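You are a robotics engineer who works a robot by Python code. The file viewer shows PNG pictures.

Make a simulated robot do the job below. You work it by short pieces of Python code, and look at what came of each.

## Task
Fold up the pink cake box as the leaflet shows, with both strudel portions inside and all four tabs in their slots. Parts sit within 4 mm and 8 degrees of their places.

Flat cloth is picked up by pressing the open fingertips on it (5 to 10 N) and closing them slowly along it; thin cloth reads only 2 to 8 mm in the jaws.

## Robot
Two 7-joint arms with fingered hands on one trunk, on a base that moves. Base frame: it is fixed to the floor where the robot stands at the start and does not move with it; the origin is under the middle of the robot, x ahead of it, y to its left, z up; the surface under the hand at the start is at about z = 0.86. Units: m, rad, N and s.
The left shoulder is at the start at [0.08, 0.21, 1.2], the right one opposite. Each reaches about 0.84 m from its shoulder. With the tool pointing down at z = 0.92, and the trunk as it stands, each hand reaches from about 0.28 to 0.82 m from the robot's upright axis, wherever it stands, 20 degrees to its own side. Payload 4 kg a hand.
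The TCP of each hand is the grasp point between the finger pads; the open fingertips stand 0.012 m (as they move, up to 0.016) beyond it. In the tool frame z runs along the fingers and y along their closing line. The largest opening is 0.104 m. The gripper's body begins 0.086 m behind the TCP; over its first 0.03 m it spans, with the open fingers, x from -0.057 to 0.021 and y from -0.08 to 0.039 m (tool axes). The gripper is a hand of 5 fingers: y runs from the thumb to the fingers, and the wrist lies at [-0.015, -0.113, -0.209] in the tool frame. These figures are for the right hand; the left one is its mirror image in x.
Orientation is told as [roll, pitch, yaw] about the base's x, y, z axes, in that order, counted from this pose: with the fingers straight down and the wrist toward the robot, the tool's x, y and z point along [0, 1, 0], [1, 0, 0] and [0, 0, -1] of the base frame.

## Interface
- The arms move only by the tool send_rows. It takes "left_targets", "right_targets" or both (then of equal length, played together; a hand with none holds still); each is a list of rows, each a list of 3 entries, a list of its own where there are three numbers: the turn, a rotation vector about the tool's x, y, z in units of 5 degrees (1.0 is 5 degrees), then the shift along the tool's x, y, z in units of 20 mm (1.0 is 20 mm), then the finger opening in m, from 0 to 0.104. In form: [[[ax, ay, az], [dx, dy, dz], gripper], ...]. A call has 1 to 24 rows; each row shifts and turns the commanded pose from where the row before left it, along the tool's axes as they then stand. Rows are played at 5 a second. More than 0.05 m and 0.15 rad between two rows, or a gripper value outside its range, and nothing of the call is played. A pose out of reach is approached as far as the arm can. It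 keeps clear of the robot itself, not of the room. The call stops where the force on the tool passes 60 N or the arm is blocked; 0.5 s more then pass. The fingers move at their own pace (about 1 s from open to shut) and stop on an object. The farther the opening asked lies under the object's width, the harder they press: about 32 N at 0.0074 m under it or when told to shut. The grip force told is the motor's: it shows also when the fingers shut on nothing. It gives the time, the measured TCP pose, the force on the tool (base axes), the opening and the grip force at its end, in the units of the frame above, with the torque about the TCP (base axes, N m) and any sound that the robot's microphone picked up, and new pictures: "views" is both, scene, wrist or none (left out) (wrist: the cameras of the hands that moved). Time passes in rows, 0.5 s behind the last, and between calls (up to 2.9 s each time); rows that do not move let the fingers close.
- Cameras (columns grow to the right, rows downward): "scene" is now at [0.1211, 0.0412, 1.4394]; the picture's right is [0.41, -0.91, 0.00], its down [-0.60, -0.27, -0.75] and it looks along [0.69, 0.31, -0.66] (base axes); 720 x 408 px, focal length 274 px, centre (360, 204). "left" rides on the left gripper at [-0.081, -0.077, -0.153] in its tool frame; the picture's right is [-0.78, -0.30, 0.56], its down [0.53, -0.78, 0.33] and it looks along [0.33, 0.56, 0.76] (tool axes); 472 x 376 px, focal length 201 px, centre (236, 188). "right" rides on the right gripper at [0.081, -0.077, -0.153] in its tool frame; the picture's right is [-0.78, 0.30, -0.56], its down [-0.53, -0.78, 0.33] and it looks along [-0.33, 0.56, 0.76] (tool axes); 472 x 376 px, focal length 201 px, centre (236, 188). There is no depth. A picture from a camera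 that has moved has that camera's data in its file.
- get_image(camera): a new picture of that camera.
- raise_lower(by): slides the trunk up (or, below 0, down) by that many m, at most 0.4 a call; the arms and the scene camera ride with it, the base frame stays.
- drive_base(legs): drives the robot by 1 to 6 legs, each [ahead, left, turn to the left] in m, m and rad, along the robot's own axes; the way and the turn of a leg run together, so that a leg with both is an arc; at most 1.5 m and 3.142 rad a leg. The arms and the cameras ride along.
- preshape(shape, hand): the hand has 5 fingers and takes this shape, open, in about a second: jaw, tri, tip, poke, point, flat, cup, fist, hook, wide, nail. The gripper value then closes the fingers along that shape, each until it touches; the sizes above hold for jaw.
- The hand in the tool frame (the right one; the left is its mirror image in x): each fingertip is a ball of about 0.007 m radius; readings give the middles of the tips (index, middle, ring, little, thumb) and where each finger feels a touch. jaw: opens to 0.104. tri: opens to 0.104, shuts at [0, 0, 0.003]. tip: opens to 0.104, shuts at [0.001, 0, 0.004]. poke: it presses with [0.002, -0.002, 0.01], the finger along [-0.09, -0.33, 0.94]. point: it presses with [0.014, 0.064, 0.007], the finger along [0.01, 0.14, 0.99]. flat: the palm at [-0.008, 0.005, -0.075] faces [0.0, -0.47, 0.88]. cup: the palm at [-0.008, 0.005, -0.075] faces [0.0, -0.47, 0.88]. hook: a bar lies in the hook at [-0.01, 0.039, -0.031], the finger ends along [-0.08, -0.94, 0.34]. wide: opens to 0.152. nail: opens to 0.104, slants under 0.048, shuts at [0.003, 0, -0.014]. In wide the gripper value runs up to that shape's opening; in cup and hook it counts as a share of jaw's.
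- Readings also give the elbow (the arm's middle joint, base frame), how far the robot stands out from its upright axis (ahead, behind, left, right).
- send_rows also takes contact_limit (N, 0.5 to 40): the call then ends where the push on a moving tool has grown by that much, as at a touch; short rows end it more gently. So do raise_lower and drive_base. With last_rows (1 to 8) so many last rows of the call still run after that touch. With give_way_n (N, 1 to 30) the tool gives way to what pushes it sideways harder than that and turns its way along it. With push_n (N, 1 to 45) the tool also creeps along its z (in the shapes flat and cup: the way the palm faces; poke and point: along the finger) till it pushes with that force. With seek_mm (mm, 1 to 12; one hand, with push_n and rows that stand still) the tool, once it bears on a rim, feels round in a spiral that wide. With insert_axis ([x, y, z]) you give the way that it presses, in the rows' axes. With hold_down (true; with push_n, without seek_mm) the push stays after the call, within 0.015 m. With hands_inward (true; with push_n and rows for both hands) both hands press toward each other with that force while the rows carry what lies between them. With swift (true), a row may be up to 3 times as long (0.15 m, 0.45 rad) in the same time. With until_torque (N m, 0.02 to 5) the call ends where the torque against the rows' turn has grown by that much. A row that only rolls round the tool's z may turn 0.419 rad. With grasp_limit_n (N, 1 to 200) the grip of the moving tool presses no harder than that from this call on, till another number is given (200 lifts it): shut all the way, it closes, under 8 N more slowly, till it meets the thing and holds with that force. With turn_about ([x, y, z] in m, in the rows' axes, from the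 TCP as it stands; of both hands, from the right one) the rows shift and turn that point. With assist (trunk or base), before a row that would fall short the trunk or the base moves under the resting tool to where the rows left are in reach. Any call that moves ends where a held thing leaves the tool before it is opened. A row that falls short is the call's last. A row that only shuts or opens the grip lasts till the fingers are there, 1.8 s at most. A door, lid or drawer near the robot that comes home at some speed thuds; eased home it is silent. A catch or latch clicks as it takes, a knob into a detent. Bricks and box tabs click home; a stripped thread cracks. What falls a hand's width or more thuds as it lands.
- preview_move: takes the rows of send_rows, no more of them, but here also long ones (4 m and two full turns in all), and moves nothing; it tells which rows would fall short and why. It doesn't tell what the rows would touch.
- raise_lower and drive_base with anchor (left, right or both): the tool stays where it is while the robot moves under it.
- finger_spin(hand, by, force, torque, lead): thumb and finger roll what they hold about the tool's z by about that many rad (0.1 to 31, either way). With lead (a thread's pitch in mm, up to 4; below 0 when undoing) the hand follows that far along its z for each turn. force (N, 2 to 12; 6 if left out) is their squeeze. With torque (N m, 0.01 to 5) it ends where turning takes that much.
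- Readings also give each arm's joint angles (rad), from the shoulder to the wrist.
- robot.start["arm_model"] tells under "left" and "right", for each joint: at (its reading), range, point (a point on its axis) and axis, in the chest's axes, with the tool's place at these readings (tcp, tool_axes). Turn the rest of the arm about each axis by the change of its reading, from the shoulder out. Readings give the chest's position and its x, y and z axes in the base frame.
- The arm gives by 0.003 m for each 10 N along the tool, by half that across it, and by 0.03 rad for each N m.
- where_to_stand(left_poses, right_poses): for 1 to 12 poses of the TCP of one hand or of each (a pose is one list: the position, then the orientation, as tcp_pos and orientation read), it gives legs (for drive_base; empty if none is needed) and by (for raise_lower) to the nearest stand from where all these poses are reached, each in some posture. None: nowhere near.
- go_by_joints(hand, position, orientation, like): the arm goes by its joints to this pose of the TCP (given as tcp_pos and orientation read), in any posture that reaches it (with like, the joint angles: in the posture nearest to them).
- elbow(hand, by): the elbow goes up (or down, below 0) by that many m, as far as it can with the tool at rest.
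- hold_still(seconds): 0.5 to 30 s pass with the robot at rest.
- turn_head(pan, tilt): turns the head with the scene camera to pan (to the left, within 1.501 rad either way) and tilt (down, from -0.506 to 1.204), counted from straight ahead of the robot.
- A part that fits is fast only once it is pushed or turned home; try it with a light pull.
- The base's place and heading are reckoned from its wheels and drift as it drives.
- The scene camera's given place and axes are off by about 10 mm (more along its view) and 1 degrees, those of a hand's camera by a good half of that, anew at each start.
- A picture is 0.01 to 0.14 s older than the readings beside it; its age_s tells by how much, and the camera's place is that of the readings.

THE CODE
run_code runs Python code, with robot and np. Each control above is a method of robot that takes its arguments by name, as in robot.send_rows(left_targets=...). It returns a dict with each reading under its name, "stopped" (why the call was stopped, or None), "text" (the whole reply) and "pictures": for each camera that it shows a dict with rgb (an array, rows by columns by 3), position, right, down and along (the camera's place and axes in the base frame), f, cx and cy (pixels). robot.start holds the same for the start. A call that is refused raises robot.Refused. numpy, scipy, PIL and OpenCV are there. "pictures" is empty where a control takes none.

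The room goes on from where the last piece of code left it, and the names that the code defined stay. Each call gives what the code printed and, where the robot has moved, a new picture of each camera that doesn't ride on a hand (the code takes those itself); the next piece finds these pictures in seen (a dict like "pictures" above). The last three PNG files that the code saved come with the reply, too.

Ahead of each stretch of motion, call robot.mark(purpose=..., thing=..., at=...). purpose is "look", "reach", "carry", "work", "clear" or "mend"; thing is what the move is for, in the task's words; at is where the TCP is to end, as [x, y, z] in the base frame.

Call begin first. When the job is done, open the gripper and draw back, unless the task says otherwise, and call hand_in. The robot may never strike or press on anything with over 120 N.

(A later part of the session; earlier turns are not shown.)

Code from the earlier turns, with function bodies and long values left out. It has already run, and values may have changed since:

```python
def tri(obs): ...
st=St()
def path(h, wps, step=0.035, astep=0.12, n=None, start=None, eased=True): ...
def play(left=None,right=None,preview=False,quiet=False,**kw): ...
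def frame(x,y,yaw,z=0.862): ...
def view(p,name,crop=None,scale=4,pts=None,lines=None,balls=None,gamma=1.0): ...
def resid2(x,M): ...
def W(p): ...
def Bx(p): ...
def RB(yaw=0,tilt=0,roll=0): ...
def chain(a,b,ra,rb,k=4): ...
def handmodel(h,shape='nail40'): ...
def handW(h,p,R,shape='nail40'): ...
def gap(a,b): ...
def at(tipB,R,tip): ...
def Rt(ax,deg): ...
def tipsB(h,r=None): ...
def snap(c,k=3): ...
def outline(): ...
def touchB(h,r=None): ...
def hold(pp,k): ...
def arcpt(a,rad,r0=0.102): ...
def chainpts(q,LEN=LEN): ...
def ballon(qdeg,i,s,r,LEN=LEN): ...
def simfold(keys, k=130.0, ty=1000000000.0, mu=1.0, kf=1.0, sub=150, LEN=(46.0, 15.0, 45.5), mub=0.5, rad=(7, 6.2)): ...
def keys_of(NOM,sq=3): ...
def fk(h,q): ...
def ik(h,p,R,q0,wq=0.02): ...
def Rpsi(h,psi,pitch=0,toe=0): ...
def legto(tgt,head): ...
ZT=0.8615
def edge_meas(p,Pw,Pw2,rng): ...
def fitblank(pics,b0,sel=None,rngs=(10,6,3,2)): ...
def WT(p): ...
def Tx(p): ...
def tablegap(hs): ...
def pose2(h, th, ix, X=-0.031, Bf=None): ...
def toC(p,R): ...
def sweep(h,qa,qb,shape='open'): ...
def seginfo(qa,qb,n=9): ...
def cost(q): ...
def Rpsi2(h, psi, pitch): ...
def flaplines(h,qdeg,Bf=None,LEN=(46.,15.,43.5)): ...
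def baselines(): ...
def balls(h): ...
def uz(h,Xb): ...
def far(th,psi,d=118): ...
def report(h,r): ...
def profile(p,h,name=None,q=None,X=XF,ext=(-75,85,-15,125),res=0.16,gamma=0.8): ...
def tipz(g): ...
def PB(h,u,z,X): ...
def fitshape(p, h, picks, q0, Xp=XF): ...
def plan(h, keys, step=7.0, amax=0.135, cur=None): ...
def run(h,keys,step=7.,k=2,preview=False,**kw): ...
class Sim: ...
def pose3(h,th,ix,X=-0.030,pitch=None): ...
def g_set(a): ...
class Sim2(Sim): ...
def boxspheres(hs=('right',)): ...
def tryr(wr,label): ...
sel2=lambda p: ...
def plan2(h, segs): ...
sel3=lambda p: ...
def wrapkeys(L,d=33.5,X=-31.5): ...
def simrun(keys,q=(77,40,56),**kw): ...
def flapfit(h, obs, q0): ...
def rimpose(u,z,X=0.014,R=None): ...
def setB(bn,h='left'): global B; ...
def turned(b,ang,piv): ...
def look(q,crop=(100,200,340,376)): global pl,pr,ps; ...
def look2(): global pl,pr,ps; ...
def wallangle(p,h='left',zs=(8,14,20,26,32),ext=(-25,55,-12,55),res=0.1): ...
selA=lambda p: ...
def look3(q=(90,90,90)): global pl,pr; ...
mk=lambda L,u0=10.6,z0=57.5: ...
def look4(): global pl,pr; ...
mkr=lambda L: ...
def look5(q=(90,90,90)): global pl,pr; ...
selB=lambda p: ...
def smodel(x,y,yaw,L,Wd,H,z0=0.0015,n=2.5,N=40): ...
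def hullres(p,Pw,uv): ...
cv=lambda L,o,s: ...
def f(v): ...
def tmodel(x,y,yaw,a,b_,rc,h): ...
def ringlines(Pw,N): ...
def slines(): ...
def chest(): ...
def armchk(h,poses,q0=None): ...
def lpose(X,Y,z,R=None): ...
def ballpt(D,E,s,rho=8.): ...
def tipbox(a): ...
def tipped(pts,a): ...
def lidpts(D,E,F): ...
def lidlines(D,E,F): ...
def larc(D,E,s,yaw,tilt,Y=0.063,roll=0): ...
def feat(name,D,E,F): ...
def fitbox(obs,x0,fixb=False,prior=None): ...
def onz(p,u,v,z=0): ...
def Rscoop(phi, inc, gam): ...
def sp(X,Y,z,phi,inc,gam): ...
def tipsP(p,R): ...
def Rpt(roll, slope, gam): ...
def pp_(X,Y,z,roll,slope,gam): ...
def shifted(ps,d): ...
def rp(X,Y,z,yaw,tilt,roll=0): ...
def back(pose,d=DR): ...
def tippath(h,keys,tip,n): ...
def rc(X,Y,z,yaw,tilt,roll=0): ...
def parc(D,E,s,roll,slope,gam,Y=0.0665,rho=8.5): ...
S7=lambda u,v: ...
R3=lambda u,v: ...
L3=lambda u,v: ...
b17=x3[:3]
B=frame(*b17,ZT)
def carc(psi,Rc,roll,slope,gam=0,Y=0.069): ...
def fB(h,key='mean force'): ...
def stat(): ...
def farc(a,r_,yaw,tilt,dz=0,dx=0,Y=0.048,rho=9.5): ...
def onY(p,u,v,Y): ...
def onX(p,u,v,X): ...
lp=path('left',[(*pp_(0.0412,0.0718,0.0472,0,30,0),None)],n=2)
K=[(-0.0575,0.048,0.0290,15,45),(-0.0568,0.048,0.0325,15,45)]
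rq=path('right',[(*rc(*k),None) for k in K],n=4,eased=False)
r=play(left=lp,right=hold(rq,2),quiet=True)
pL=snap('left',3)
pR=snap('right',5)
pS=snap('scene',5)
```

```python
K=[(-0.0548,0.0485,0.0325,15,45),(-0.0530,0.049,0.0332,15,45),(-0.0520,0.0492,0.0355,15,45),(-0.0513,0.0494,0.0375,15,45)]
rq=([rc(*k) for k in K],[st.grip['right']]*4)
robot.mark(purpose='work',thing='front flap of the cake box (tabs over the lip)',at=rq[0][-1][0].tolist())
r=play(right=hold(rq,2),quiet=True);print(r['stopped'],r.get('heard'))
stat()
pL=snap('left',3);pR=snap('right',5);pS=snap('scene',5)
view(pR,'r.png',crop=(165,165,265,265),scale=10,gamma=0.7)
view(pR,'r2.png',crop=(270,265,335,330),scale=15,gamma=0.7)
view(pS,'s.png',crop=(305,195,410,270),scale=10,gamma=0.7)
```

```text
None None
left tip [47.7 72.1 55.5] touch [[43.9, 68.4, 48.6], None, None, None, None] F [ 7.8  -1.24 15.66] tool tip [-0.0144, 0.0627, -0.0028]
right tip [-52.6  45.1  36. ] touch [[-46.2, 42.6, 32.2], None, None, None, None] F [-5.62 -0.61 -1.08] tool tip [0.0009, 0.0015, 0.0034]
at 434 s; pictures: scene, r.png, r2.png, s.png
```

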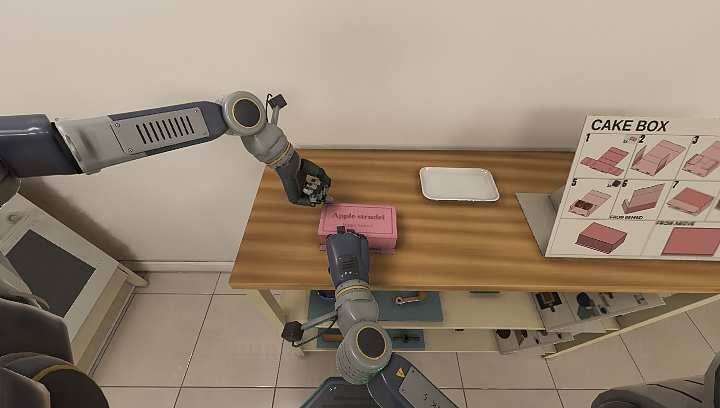

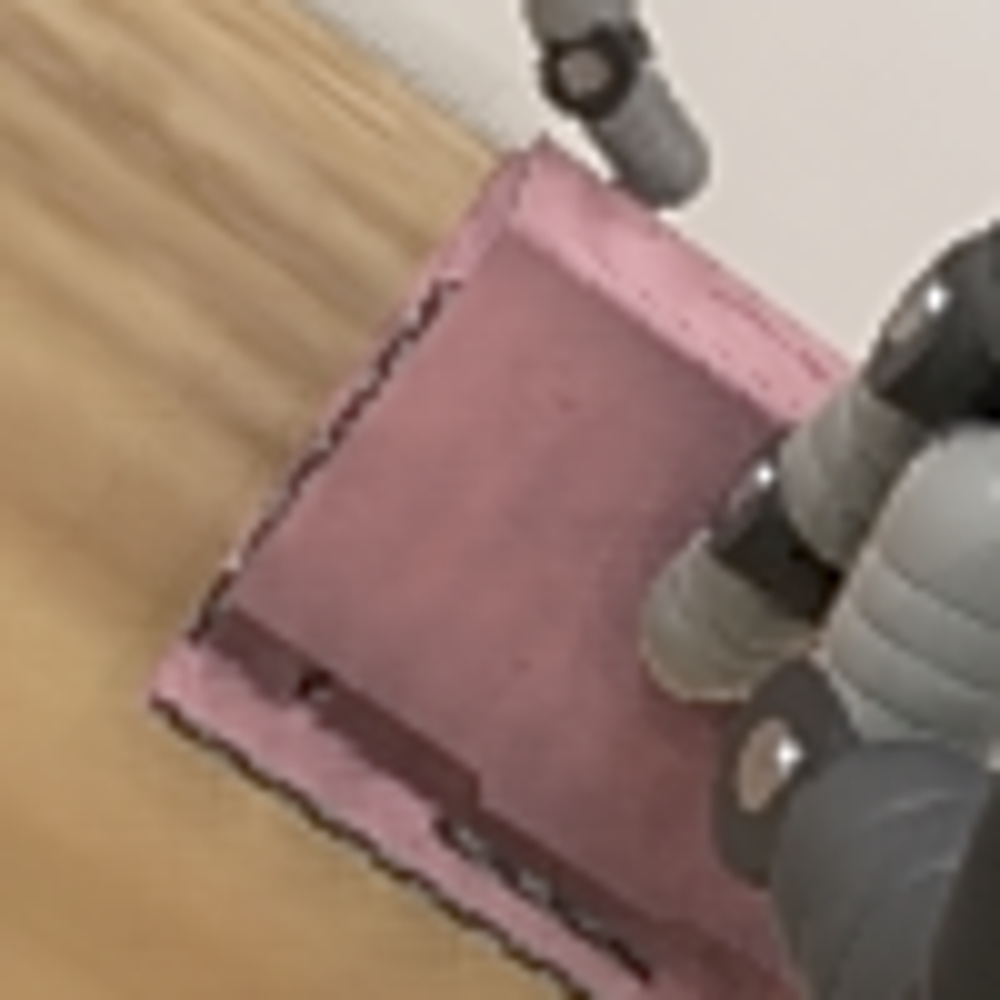

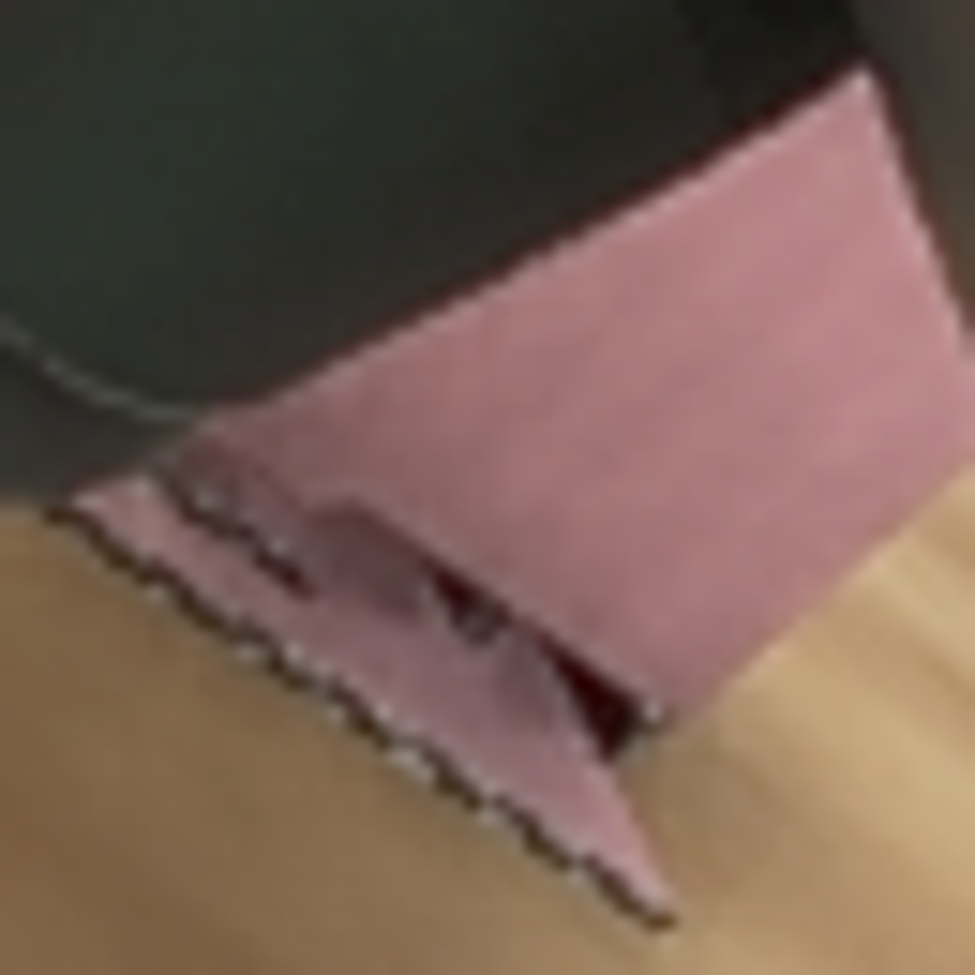

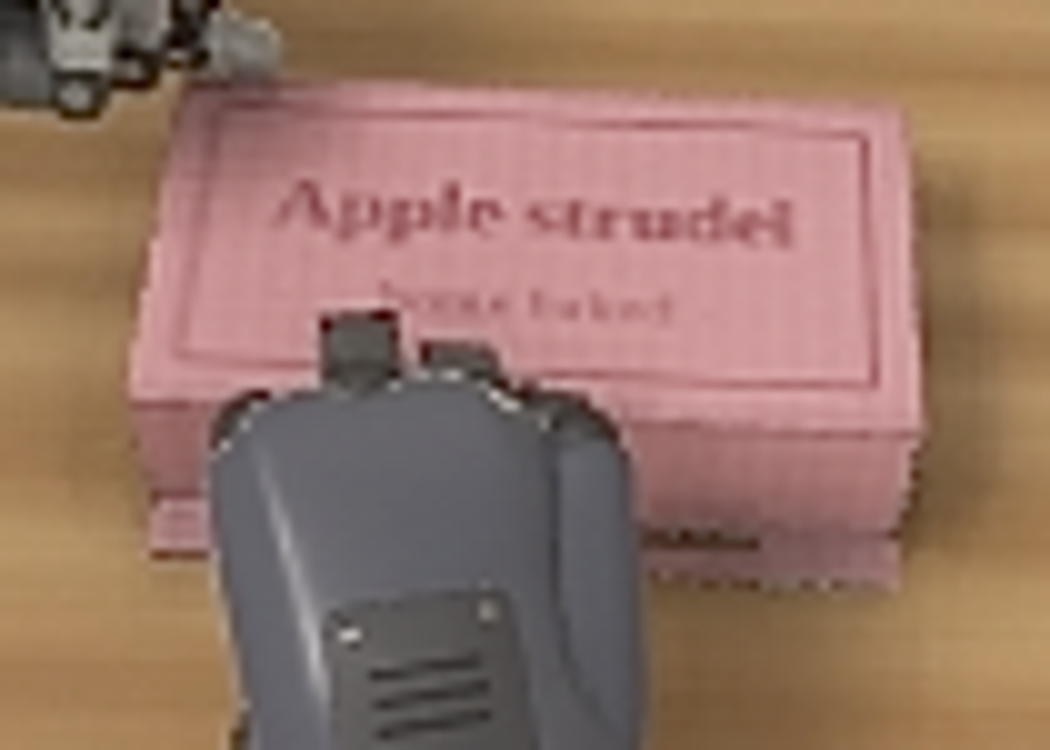

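```python
Rr=lambda u,v:(165+u/10,165+v/10)
Rq=lambda u,v:(270+u/15,265+v/15)
Ss=lambda u,v:(305+u/10,195+v/10)
obs=[(pR,'FL',Rr(152,692)),(pR,'FR',Rq(682,913)),(pS,'FL',Ss(149,551)),(pS,'FR',Ss(895,583))]
x4=fitbox(obs,[*b17,90,90,90]);B_prev=B;B=frame(*x4[:3],ZT)
for nm,ob in (('BR',[(pR,*Rq(673,738)),(pS,*Ss(902,532))]),('BL',[(pR,*Rr(232,600)),(pS,*Ss(149,490))]),('TL',[(pR,*Rr(512,228)),(pS,*Ss(132,398))])):
    X,e=tri(ob);print(nm,(Bx(X)*1000).round(1),e)
for X in (-0.047,-0.045): print((onX(pR,*Rr(478,806),X)*1000).round(1),(onX(pR,*Rr(478,775),X)*1000).round(1),(onX(pR,*Rq(305,540),X)*1000).round(1))
print('slot front corners',(onz(pR,*Rr(432,830))*1000).round(1),(onz(pR,*Rr(640,985))*1000).round(1),(onz(pR,*Rq(310,603))*1000).round(1))
stat()
pR=snap('right',8)
view(pR,'r.png',crop=(175,215,245,275),scale=15,gamma=0.55)
view(pR,'r2.png',crop=(175,215,245,275),scale=15,gamma=0.55,lines=baselines())
view(pL,'l.png',crop=(170,120,320,280),scale=6.5,gamma=0.7)
```

```text
[ 0.5951  0.3795  0.3273 90.     90.     90.    ]
[('FL', (0.3, -0.5)), ('FR', (0.7, -0.6)), ('FL', (-0.3, 1.0)), ('FR', (-0.0, 0.7))]
BR [-41.7 -86.5   3.3] [array([-0.1, -0.3]), array([0.1, 0.1])]
BL [-39.4  84.    4.8] [array([-0.7, -1. ]), array([0.5, 0.2])]
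TL [-44.8  83.3  52.9] [array([-0.1, -0.1]), array([0., 0.])]
[-47.   51.9   4.7] [-47.   53.8   7.3] [-47.  -50.    2.4]
[-45.   51.5   3.7] [-45.   53.4   6.4] [-45.  -51.6   1.4]
slot front corners [-47.1  54.1   0. ] [-49.6  28.5   0. ] [-49.5 -51.5   0. ]
left tip [50.1 66.3 55.5] touch [[46.2, 62.8, 48.6], None, None, None, None] F [ 7.73 -1.66 15.66] tool tip [-0.0144, 0.0627, -0.0028]
right tip [-51.4  44.8  36. ] touch [[-45.2, 41.9, 32.2], None, None, None, None] F [-5.65 -0.3  -1.08] tool tip [0.0009, 0.0015, 0.0034]
at 434 s; pictures: r.png, r2.png, l.png
```

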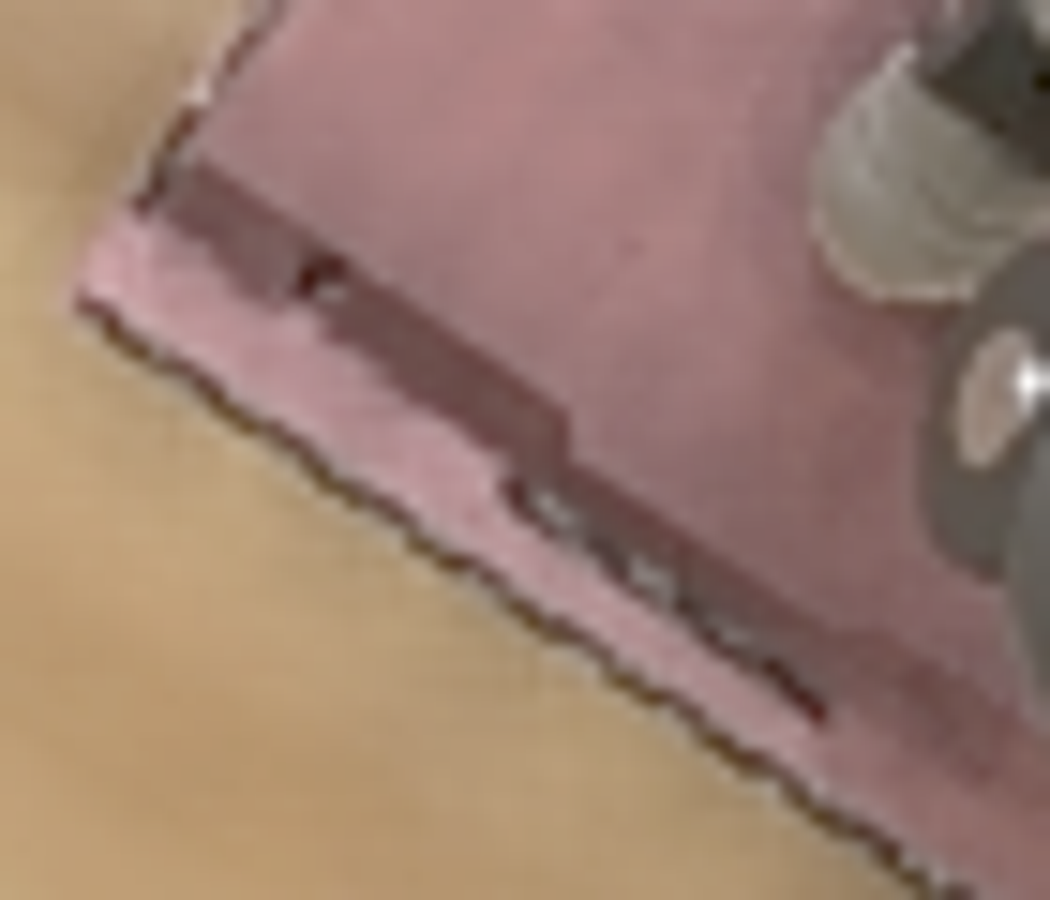

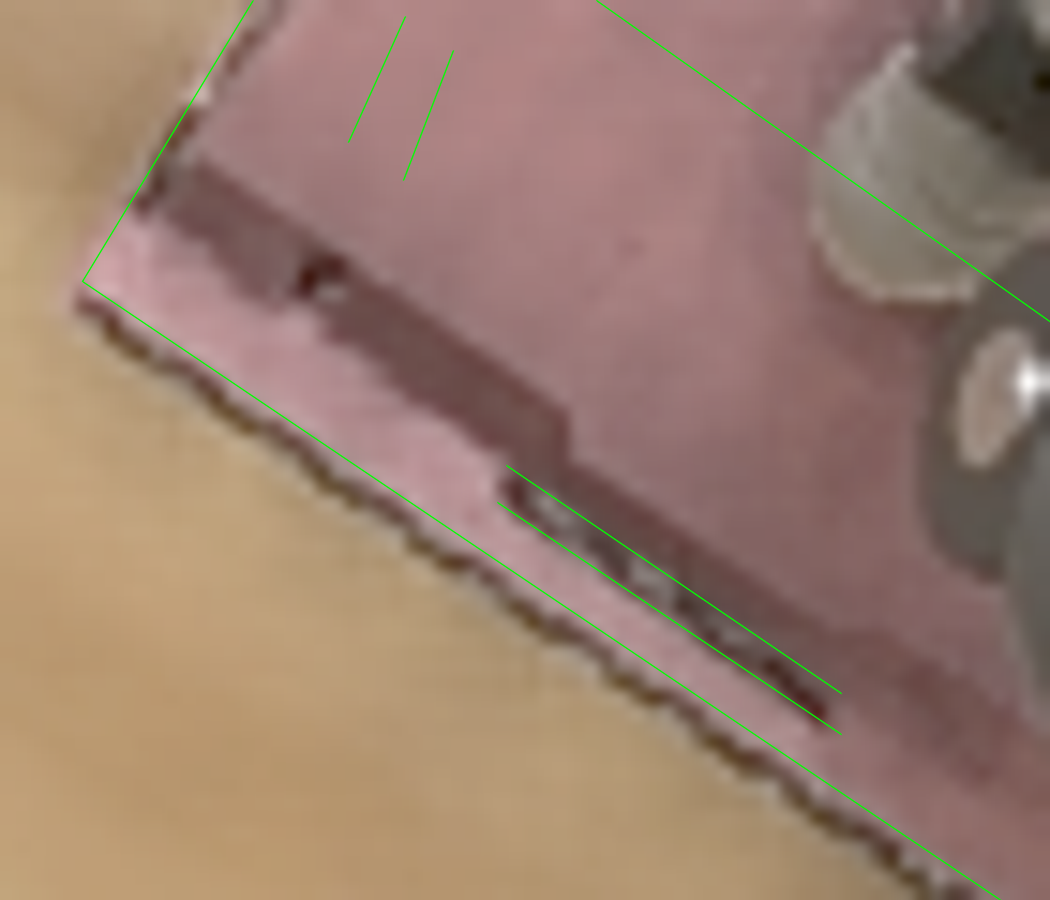

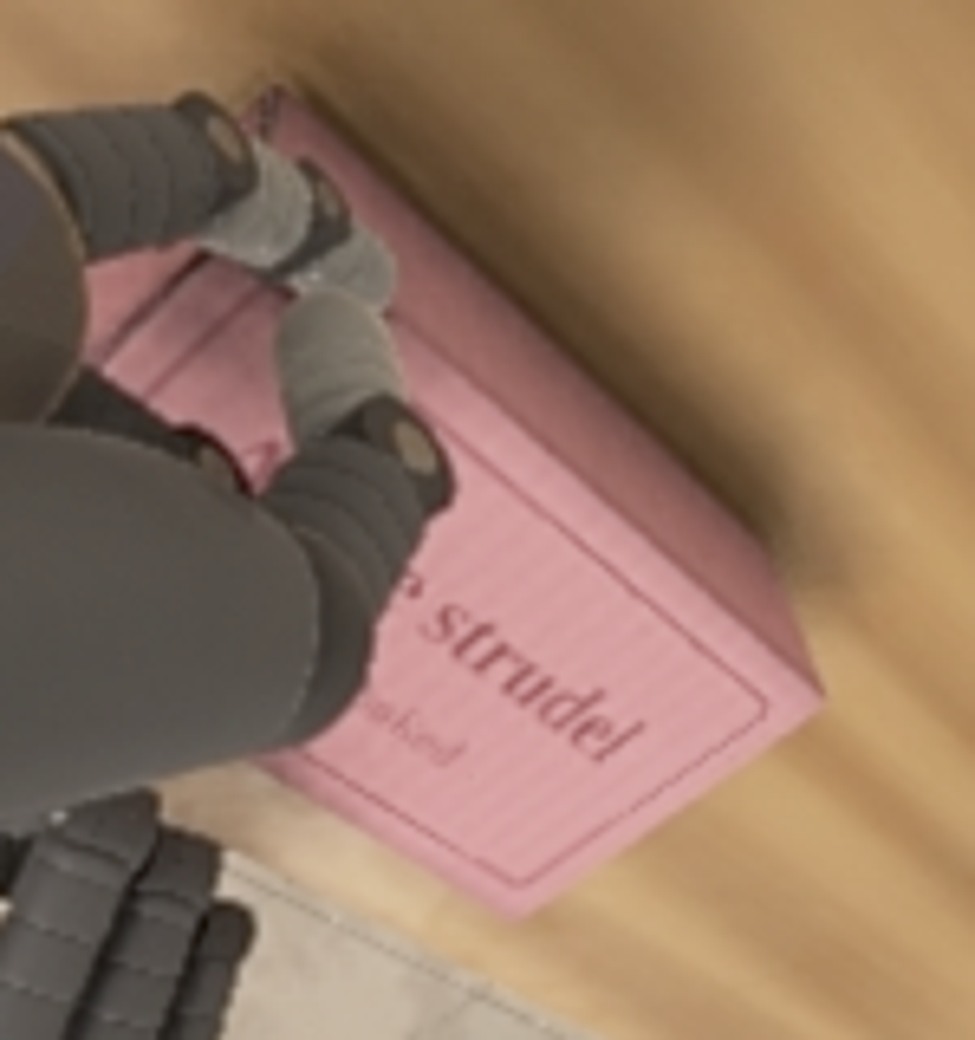

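```python
def rel(h,ds):
    p,R=st.cmd[h];return ([(p+B[1]@(np.array(d)/1000),R) for d in ds],[st.grip[h]]*len(ds))
rq=rel('right',[(-0.4,0,-1.2),(-0.8,0,-2.6),(-1.2,0,-4.0),(-1.5,0,-5.4),(-1.8,0,-6.8)])
robot.mark(purpose='work',thing='front flap tabs (into their slots)',at=rq[0][-1][0].tolist())
r=play(right=hold(rq,2),quiet=True);print(r['stopped'],r.get('heard'))
stat()
pL=snap('left',3);pR=snap('right',6);pS=snap('scene',5)
view(pR,'r.png',crop=(165,165,265,265),scale=10,gamma=0.6)
view(pR,'r2.png',crop=(270,255,335,320),scale=15,gamma=0.6)
view(pS,'s.png',crop=(305,195,410,270),scale=10,gamma=0.7)
```

```text
None None
left tip [49.9 66.5 56.8] touch [[46.1, 63.0, 49.3], None, None, None, None] F [ 7.32  1.04 18.18] tool tip [-0.014, 0.0613, 0.0005]
right tip [-52.8  48.1  31.5] touch [[-45.5, 44.1, 29.6], None, None, None, None] F [-5.6  -1.77  1.02] tool tip [0.0019, 0.0022, 0.0041]
at 436 s; pictures: scene, r.png, r2.png, s.png
```

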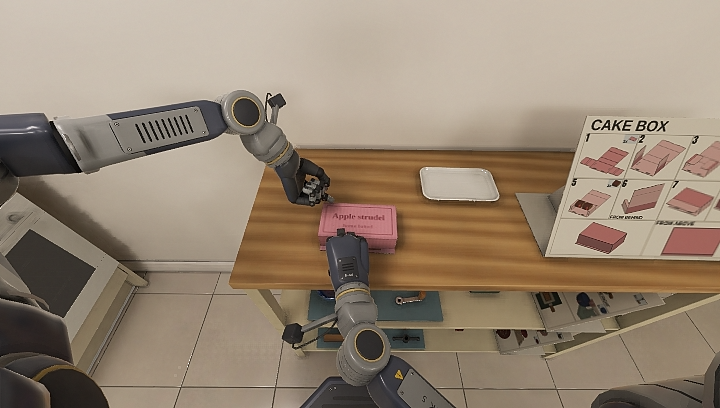

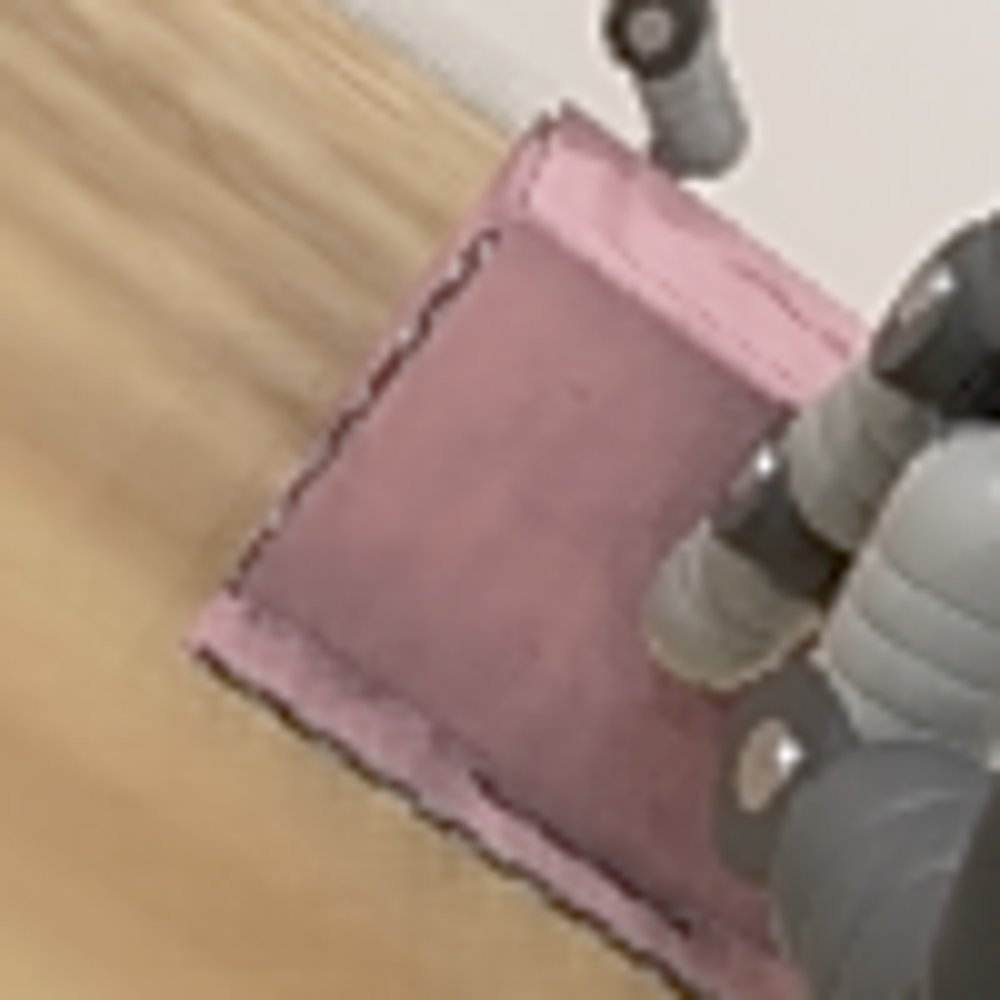

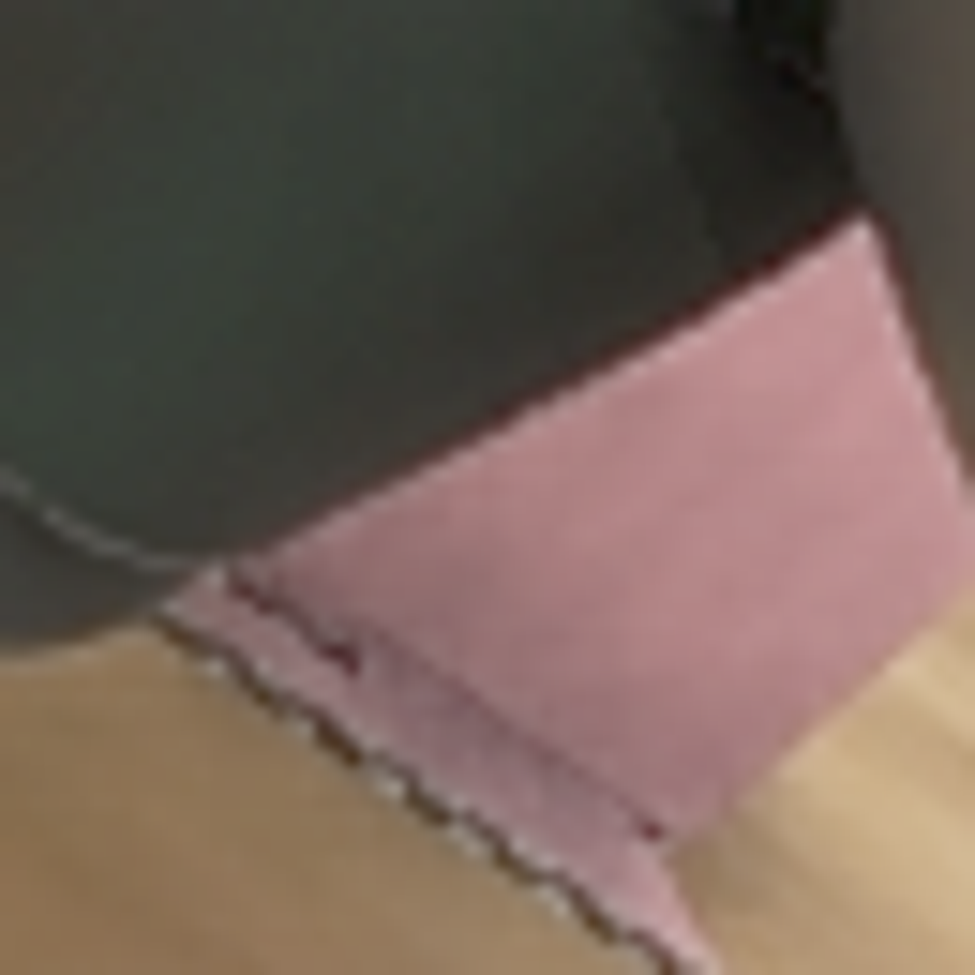

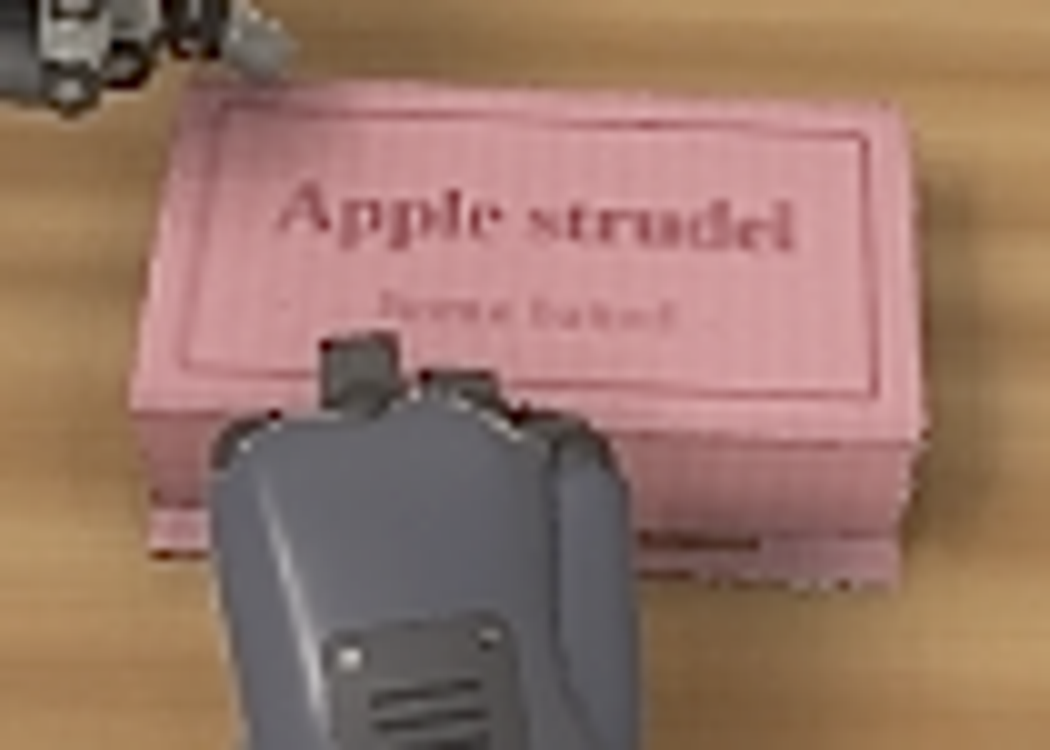

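```python
rq=rel('right',[(-0.5,-0.3,-0.9),(-1.0,-0.6,-1.8),(-1.5,-0.9,-2.7),(-2.0,-1.2,-3.5)])
robot.mark(purpose='work',thing='front flap tabs (into their slots)',at=rq[0][-1][0].tolist())
r=play(right=hold(rq,2),quiet=True);print(r['stopped'],r.get('heard'),[k for k in r if k not in robot.start])
stat()
pL=snap('left',3);pR=snap('right',8);pS=snap('scene',5)
view(pR,'r.png',crop=(175,205,245,270),scale=15,gamma=0.55)
view(pR,'r2.png',crop=(270,255,335,325),scale=15,gamma=0.6)
view(pS,'s.png',crop=(305,195,410,270),scale=10,gamma=0.7)
```

```text
None click, click ['left_mean force', 'left_touch', 'right_mean force', 'right_touch', "right joints allow a turn about the tool's z of", 'heard']
left tip [48.1 69.5 54.8] touch [[43.2, 63.8, 48.7], None, None, None, None] F [ 6.18 -0.42 15.5 ] tool tip [-0.0128, 0.0621, -0.0046]
right tip [-55.4  45.8  28.4] touch [[-46.9, 43.8, 24.4], None, None, None, None] F [-1.77 -0.13 -0.16] tool tip [0.0031, -0.001, 0.0016]
at 438 s; pictures: scene, r.png, r2.png, s.png
```

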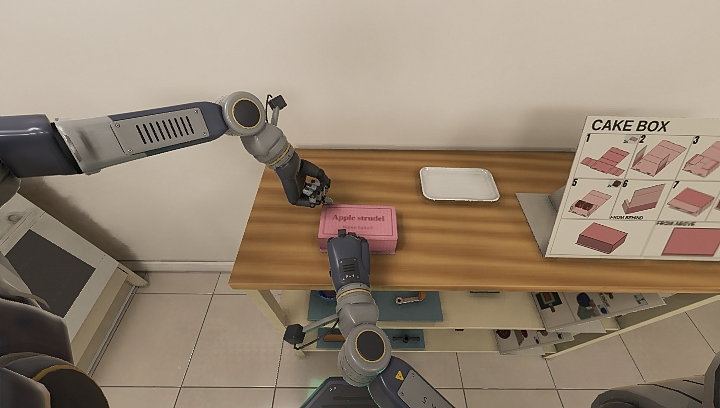

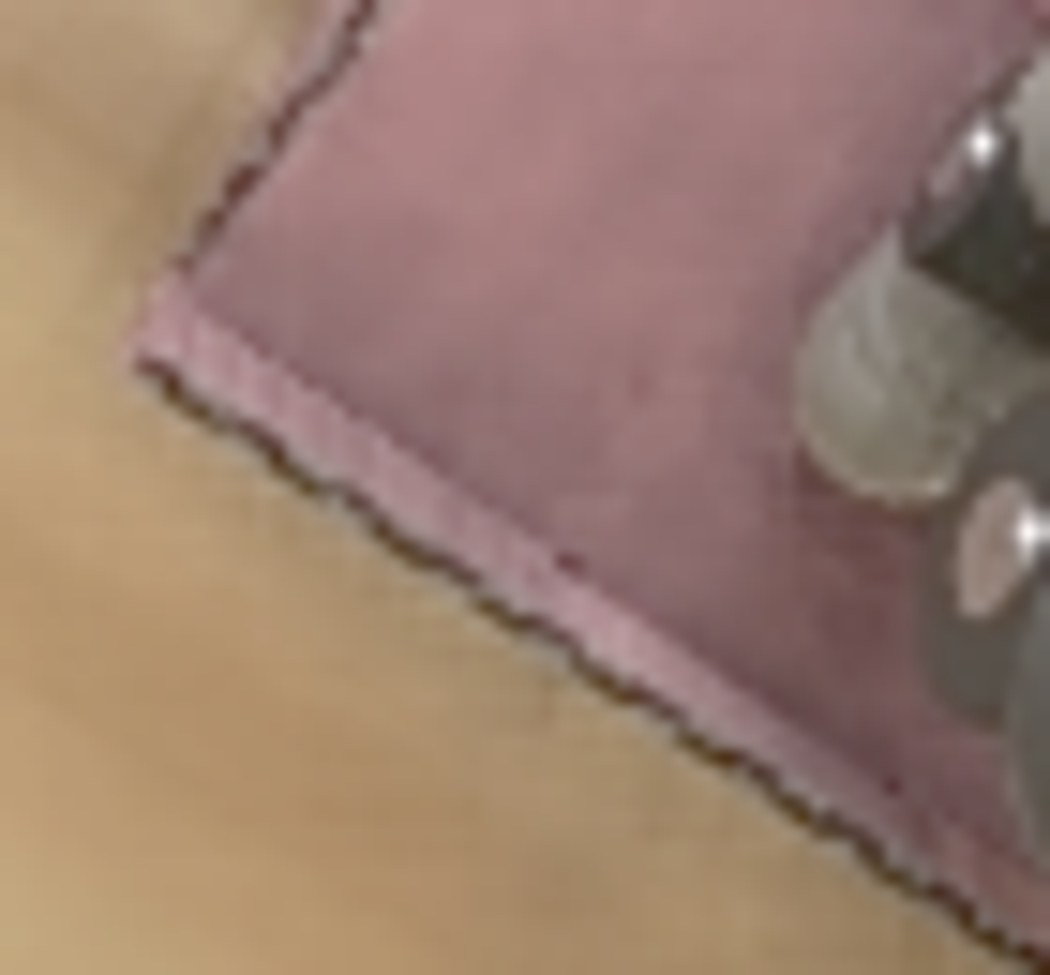

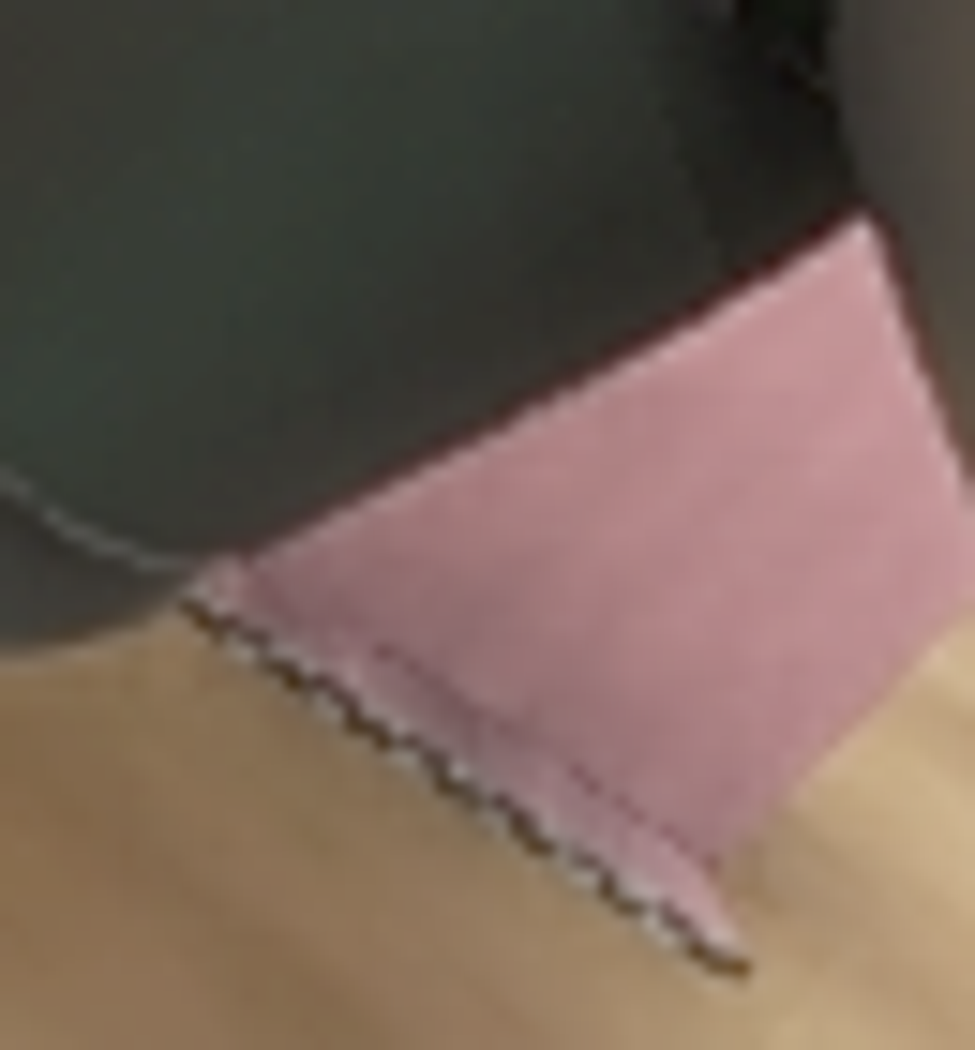

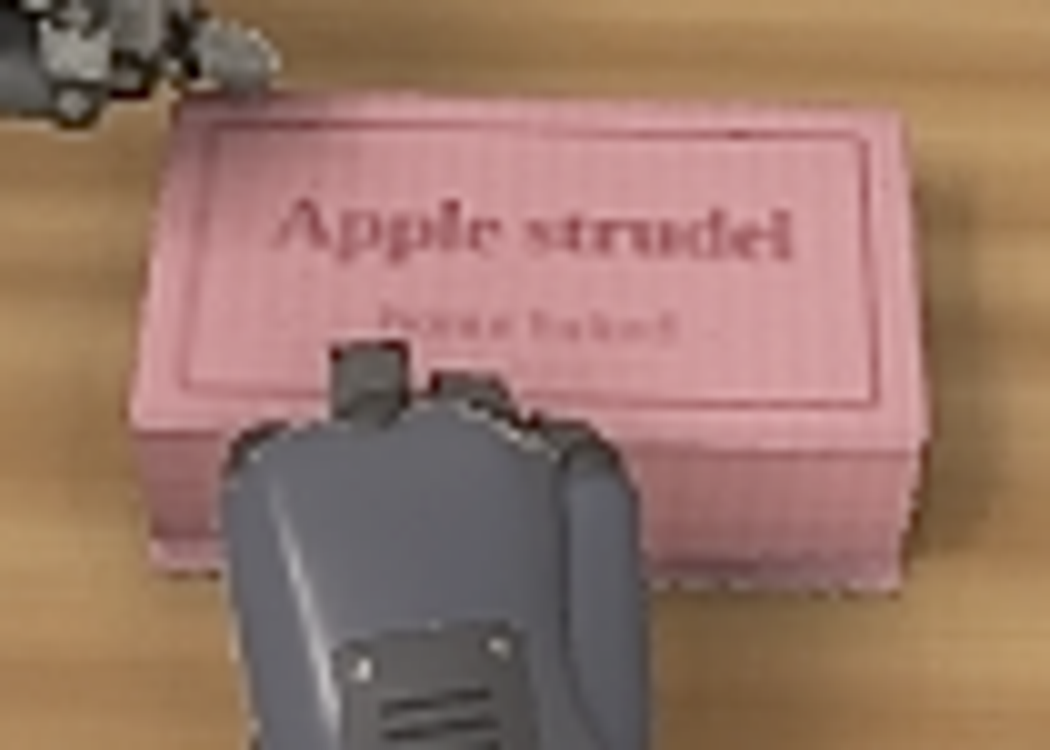

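```python
l1=rel('left',[(1.5,0,2),(3.5,-0.5,5.5),(4.8,-1,10),(5.5,0,16)])
r1=rel('right',[(-1,0,0),(-3,0,0),(-6,0,0),(-11,0,1)])
l2=path('left',[(*pp_(0.052,0.10,0.095,0,27,0),None),(*pp_(0.05,0.165,0.125,0,22,0),None)],step=0.02,start=l1[0][-1])
r2=path('right',[(*rc(-0.090,0.02,0.045,15,42),None),(*rc(-0.115,-0.085,0.105,15,30),None)],step=0.025,start=r1[0][-1])
lp=(l1[0]+l2[0],l1[1]+l2[1]);rq=(r1[0]+r2[0],r1[1]+r2[1])
r=play(left=lp,right=rq,preview=True);assert 'every row' in r['text']
robot.mark(purpose='clear',thing='closed cake box',at=rq[0][-1][0].tolist())
r=play(left=lp,right=rq,quiet=True);print(r['stopped'],r.get('heard'))
stat()
pL=snap('left',6);pR=snap('right',6);pS=snap('scene',6)
view(pR,'r.png',scale=2.4,gamma=0.8)
view(pL,'l.png',scale=2.4,gamma=0.8)
view(pS,'s.png',crop=(305,190,420,275),scale=9,gamma=0.7)
```

```text
right hand would fall short: row 12 (row 12: the arm would meet the robot's body; short by 0.004 m and 0.0 rad; the last pose is in reach with the trunk moved by 0.05 m; with assist the robot looks for a place from which the rows are in reach)
left fingertips at the last pose, as now bent (base frame): [[0.586, 0.554, 0.988], [0.555, 0.581, 1.068], [0.539, 0.58, 1.072], [0.526, 0.581, 1.073], [0.586, 0.57, 1.024]]
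right fingertips at the last pose, as now bent (base frame): [[0.511, 0.259, 0.966], [0.496, 0.234, 1.008], [0.5, 0.218, 1.014], [0.503, 0.204, 1.019], [0.491, 0.249, 1.003]]
Traceback (most recent call last):
  File "code175", line 6, in <module>
    r=play(left=lp,right=rq,preview=True);assert 'every row' in r['text']
                                                 ^^^^^^^^^^^^^^^^^^^^^^^^
AssertionError
at 438 s; pictures: scene
```

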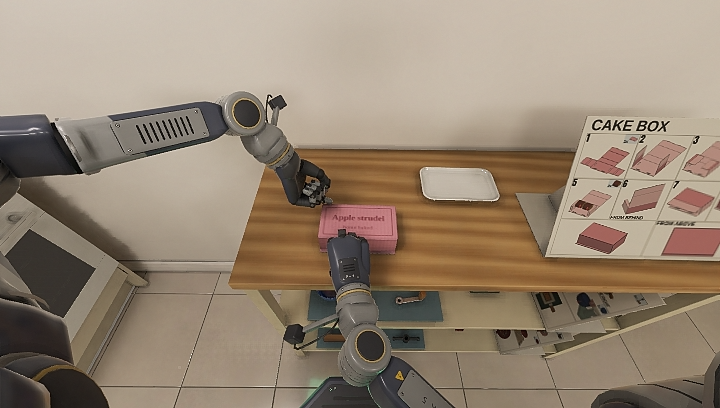

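```python
r2=path('right',[(*rc(-0.088,0.025,0.048,16,40),None),(*rc(-0.095,-0.05,0.095,20,28),None),(*rc(-0.088,-0.135,0.125,24,18),None)],step=0.028,start=r1[0][-1])
rq=(r1[0]+r2[0],r1[1]+r2[1])
r=play(left=lp,right=rq,preview=True);assert 'every row' in r['text']
robot.mark(purpose='clear',thing='closed cake box',at=rq[0][-1][0].tolist())
r=play(left=lp,right=rq,quiet=True);print(r['stopped'],r.get('heard'))
stat()
pL=snap('left',6);pR=snap('right',6);pS=snap('scene',6)
view(pR,'r.png',scale=2.4,gamma=0.8)
view(pL,'l.png',scale=2.4,gamma=0.8)
view(pS,'s.png',crop=(305,190,420,275),scale=9,gamma=0.7)
```

```text
right hand would fall short: row 12, 13, 14 (row 12: the arm would meet the robot's body; short by 0.003 m and 0.0 rad; another posture of the arm reaches the last pose; with assist the robot looks for a place from which the rows are in reach)
left fingertips at the last pose, as now bent (base frame): [[0.586, 0.554, 0.988], [0.555, 0.581, 1.068], [0.539, 0.58, 1.072], [0.526, 0.581, 1.073], [0.586, 0.57, 1.024]]
right fingertips at the last pose, as now bent (base frame): [[0.553, 0.22, 0.987], [0.549, 0.2, 1.034], [0.556, 0.184, 1.04], [0.562, 0.172, 1.046], [0.54, 0.212, 1.028]]
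Traceback (most recent call last):
  File "code176", line 3, in <module>
    r=play(left=lp,right=rq,preview=True);assert 'every row' in r['text']
                                                 ^^^^^^^^^^^^^^^^^^^^^^^^
AssertionError
at 438 s; pictures: scene
```

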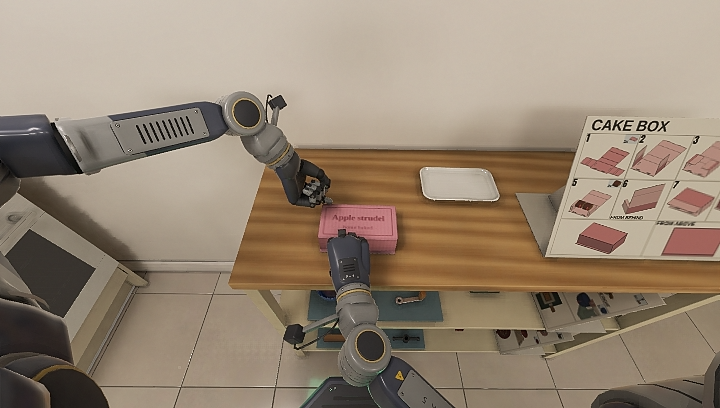

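```python
l2=path('left',[(*pp_(0.052,0.09,0.090,0,28,0),None),(*pp_(0.052,0.135,0.115,0,25,0),None)],step=0.02,start=l1[0][-1])
r2=path('right',[(*rc(-0.085,0.040,0.045,15,42),None),(*rc(-0.098,0.02,0.075,15,36),None)],step=0.018,start=r1[0][-1])
lp=(l1[0]+l2[0],l1[1]+l2[1]);rq=(r1[0]+r2[0],r1[1]+r2[1])
r=play(left=lp,right=rq,preview=True);assert 'every row' in r['text']
robot.mark(purpose='clear',thing='closed cake box',at=rq[0][-1][0].tolist())
r=play(left=lp,right=rq,quiet=True);print(r['stopped'],r.get('heard'))
stat()
pL=snap('left',6);pR=snap('right',6);pS=snap('scene',6)
view(pR,'r.png',crop=(120,130,360,340),scale=4.6,gamma=0.7)
view(pL,'l.png',crop=(100,100,360,330),scale=4.2,gamma=0.7)
view(pS,'s.png',crop=(305,190,420,275),scale=9,gamma=0.7)
```

```text
every row is in reach
left fingertips at the last pose, as now bent (base frame): [[0.598, 0.526, 0.978], [0.567, 0.549, 1.06], [0.552, 0.548, 1.064], [0.539, 0.549, 1.066], [0.598, 0.541, 1.014]]
right fingertips at the last pose, as now bent (base frame): [[0.493, 0.364, 0.936], [0.475, 0.337, 0.975], [0.478, 0.32, 0.98], [0.48, 0.306, 0.984], [0.47, 0.352, 0.97]]
None None
left tip [ 53.2 129.7 117.6] touch None F [ 0.31 -0.32  0.4 ] tool tip [-0.0133, 0.0589, 0.003]
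right tip [-97.5  19.2  77. ] touch None F [-0.03  0.22 -0.2 ] tool tip [0.0018, 0.0007, 0.0038]
at 441 s; pictures: scene, r.png, l.png, s.png
```

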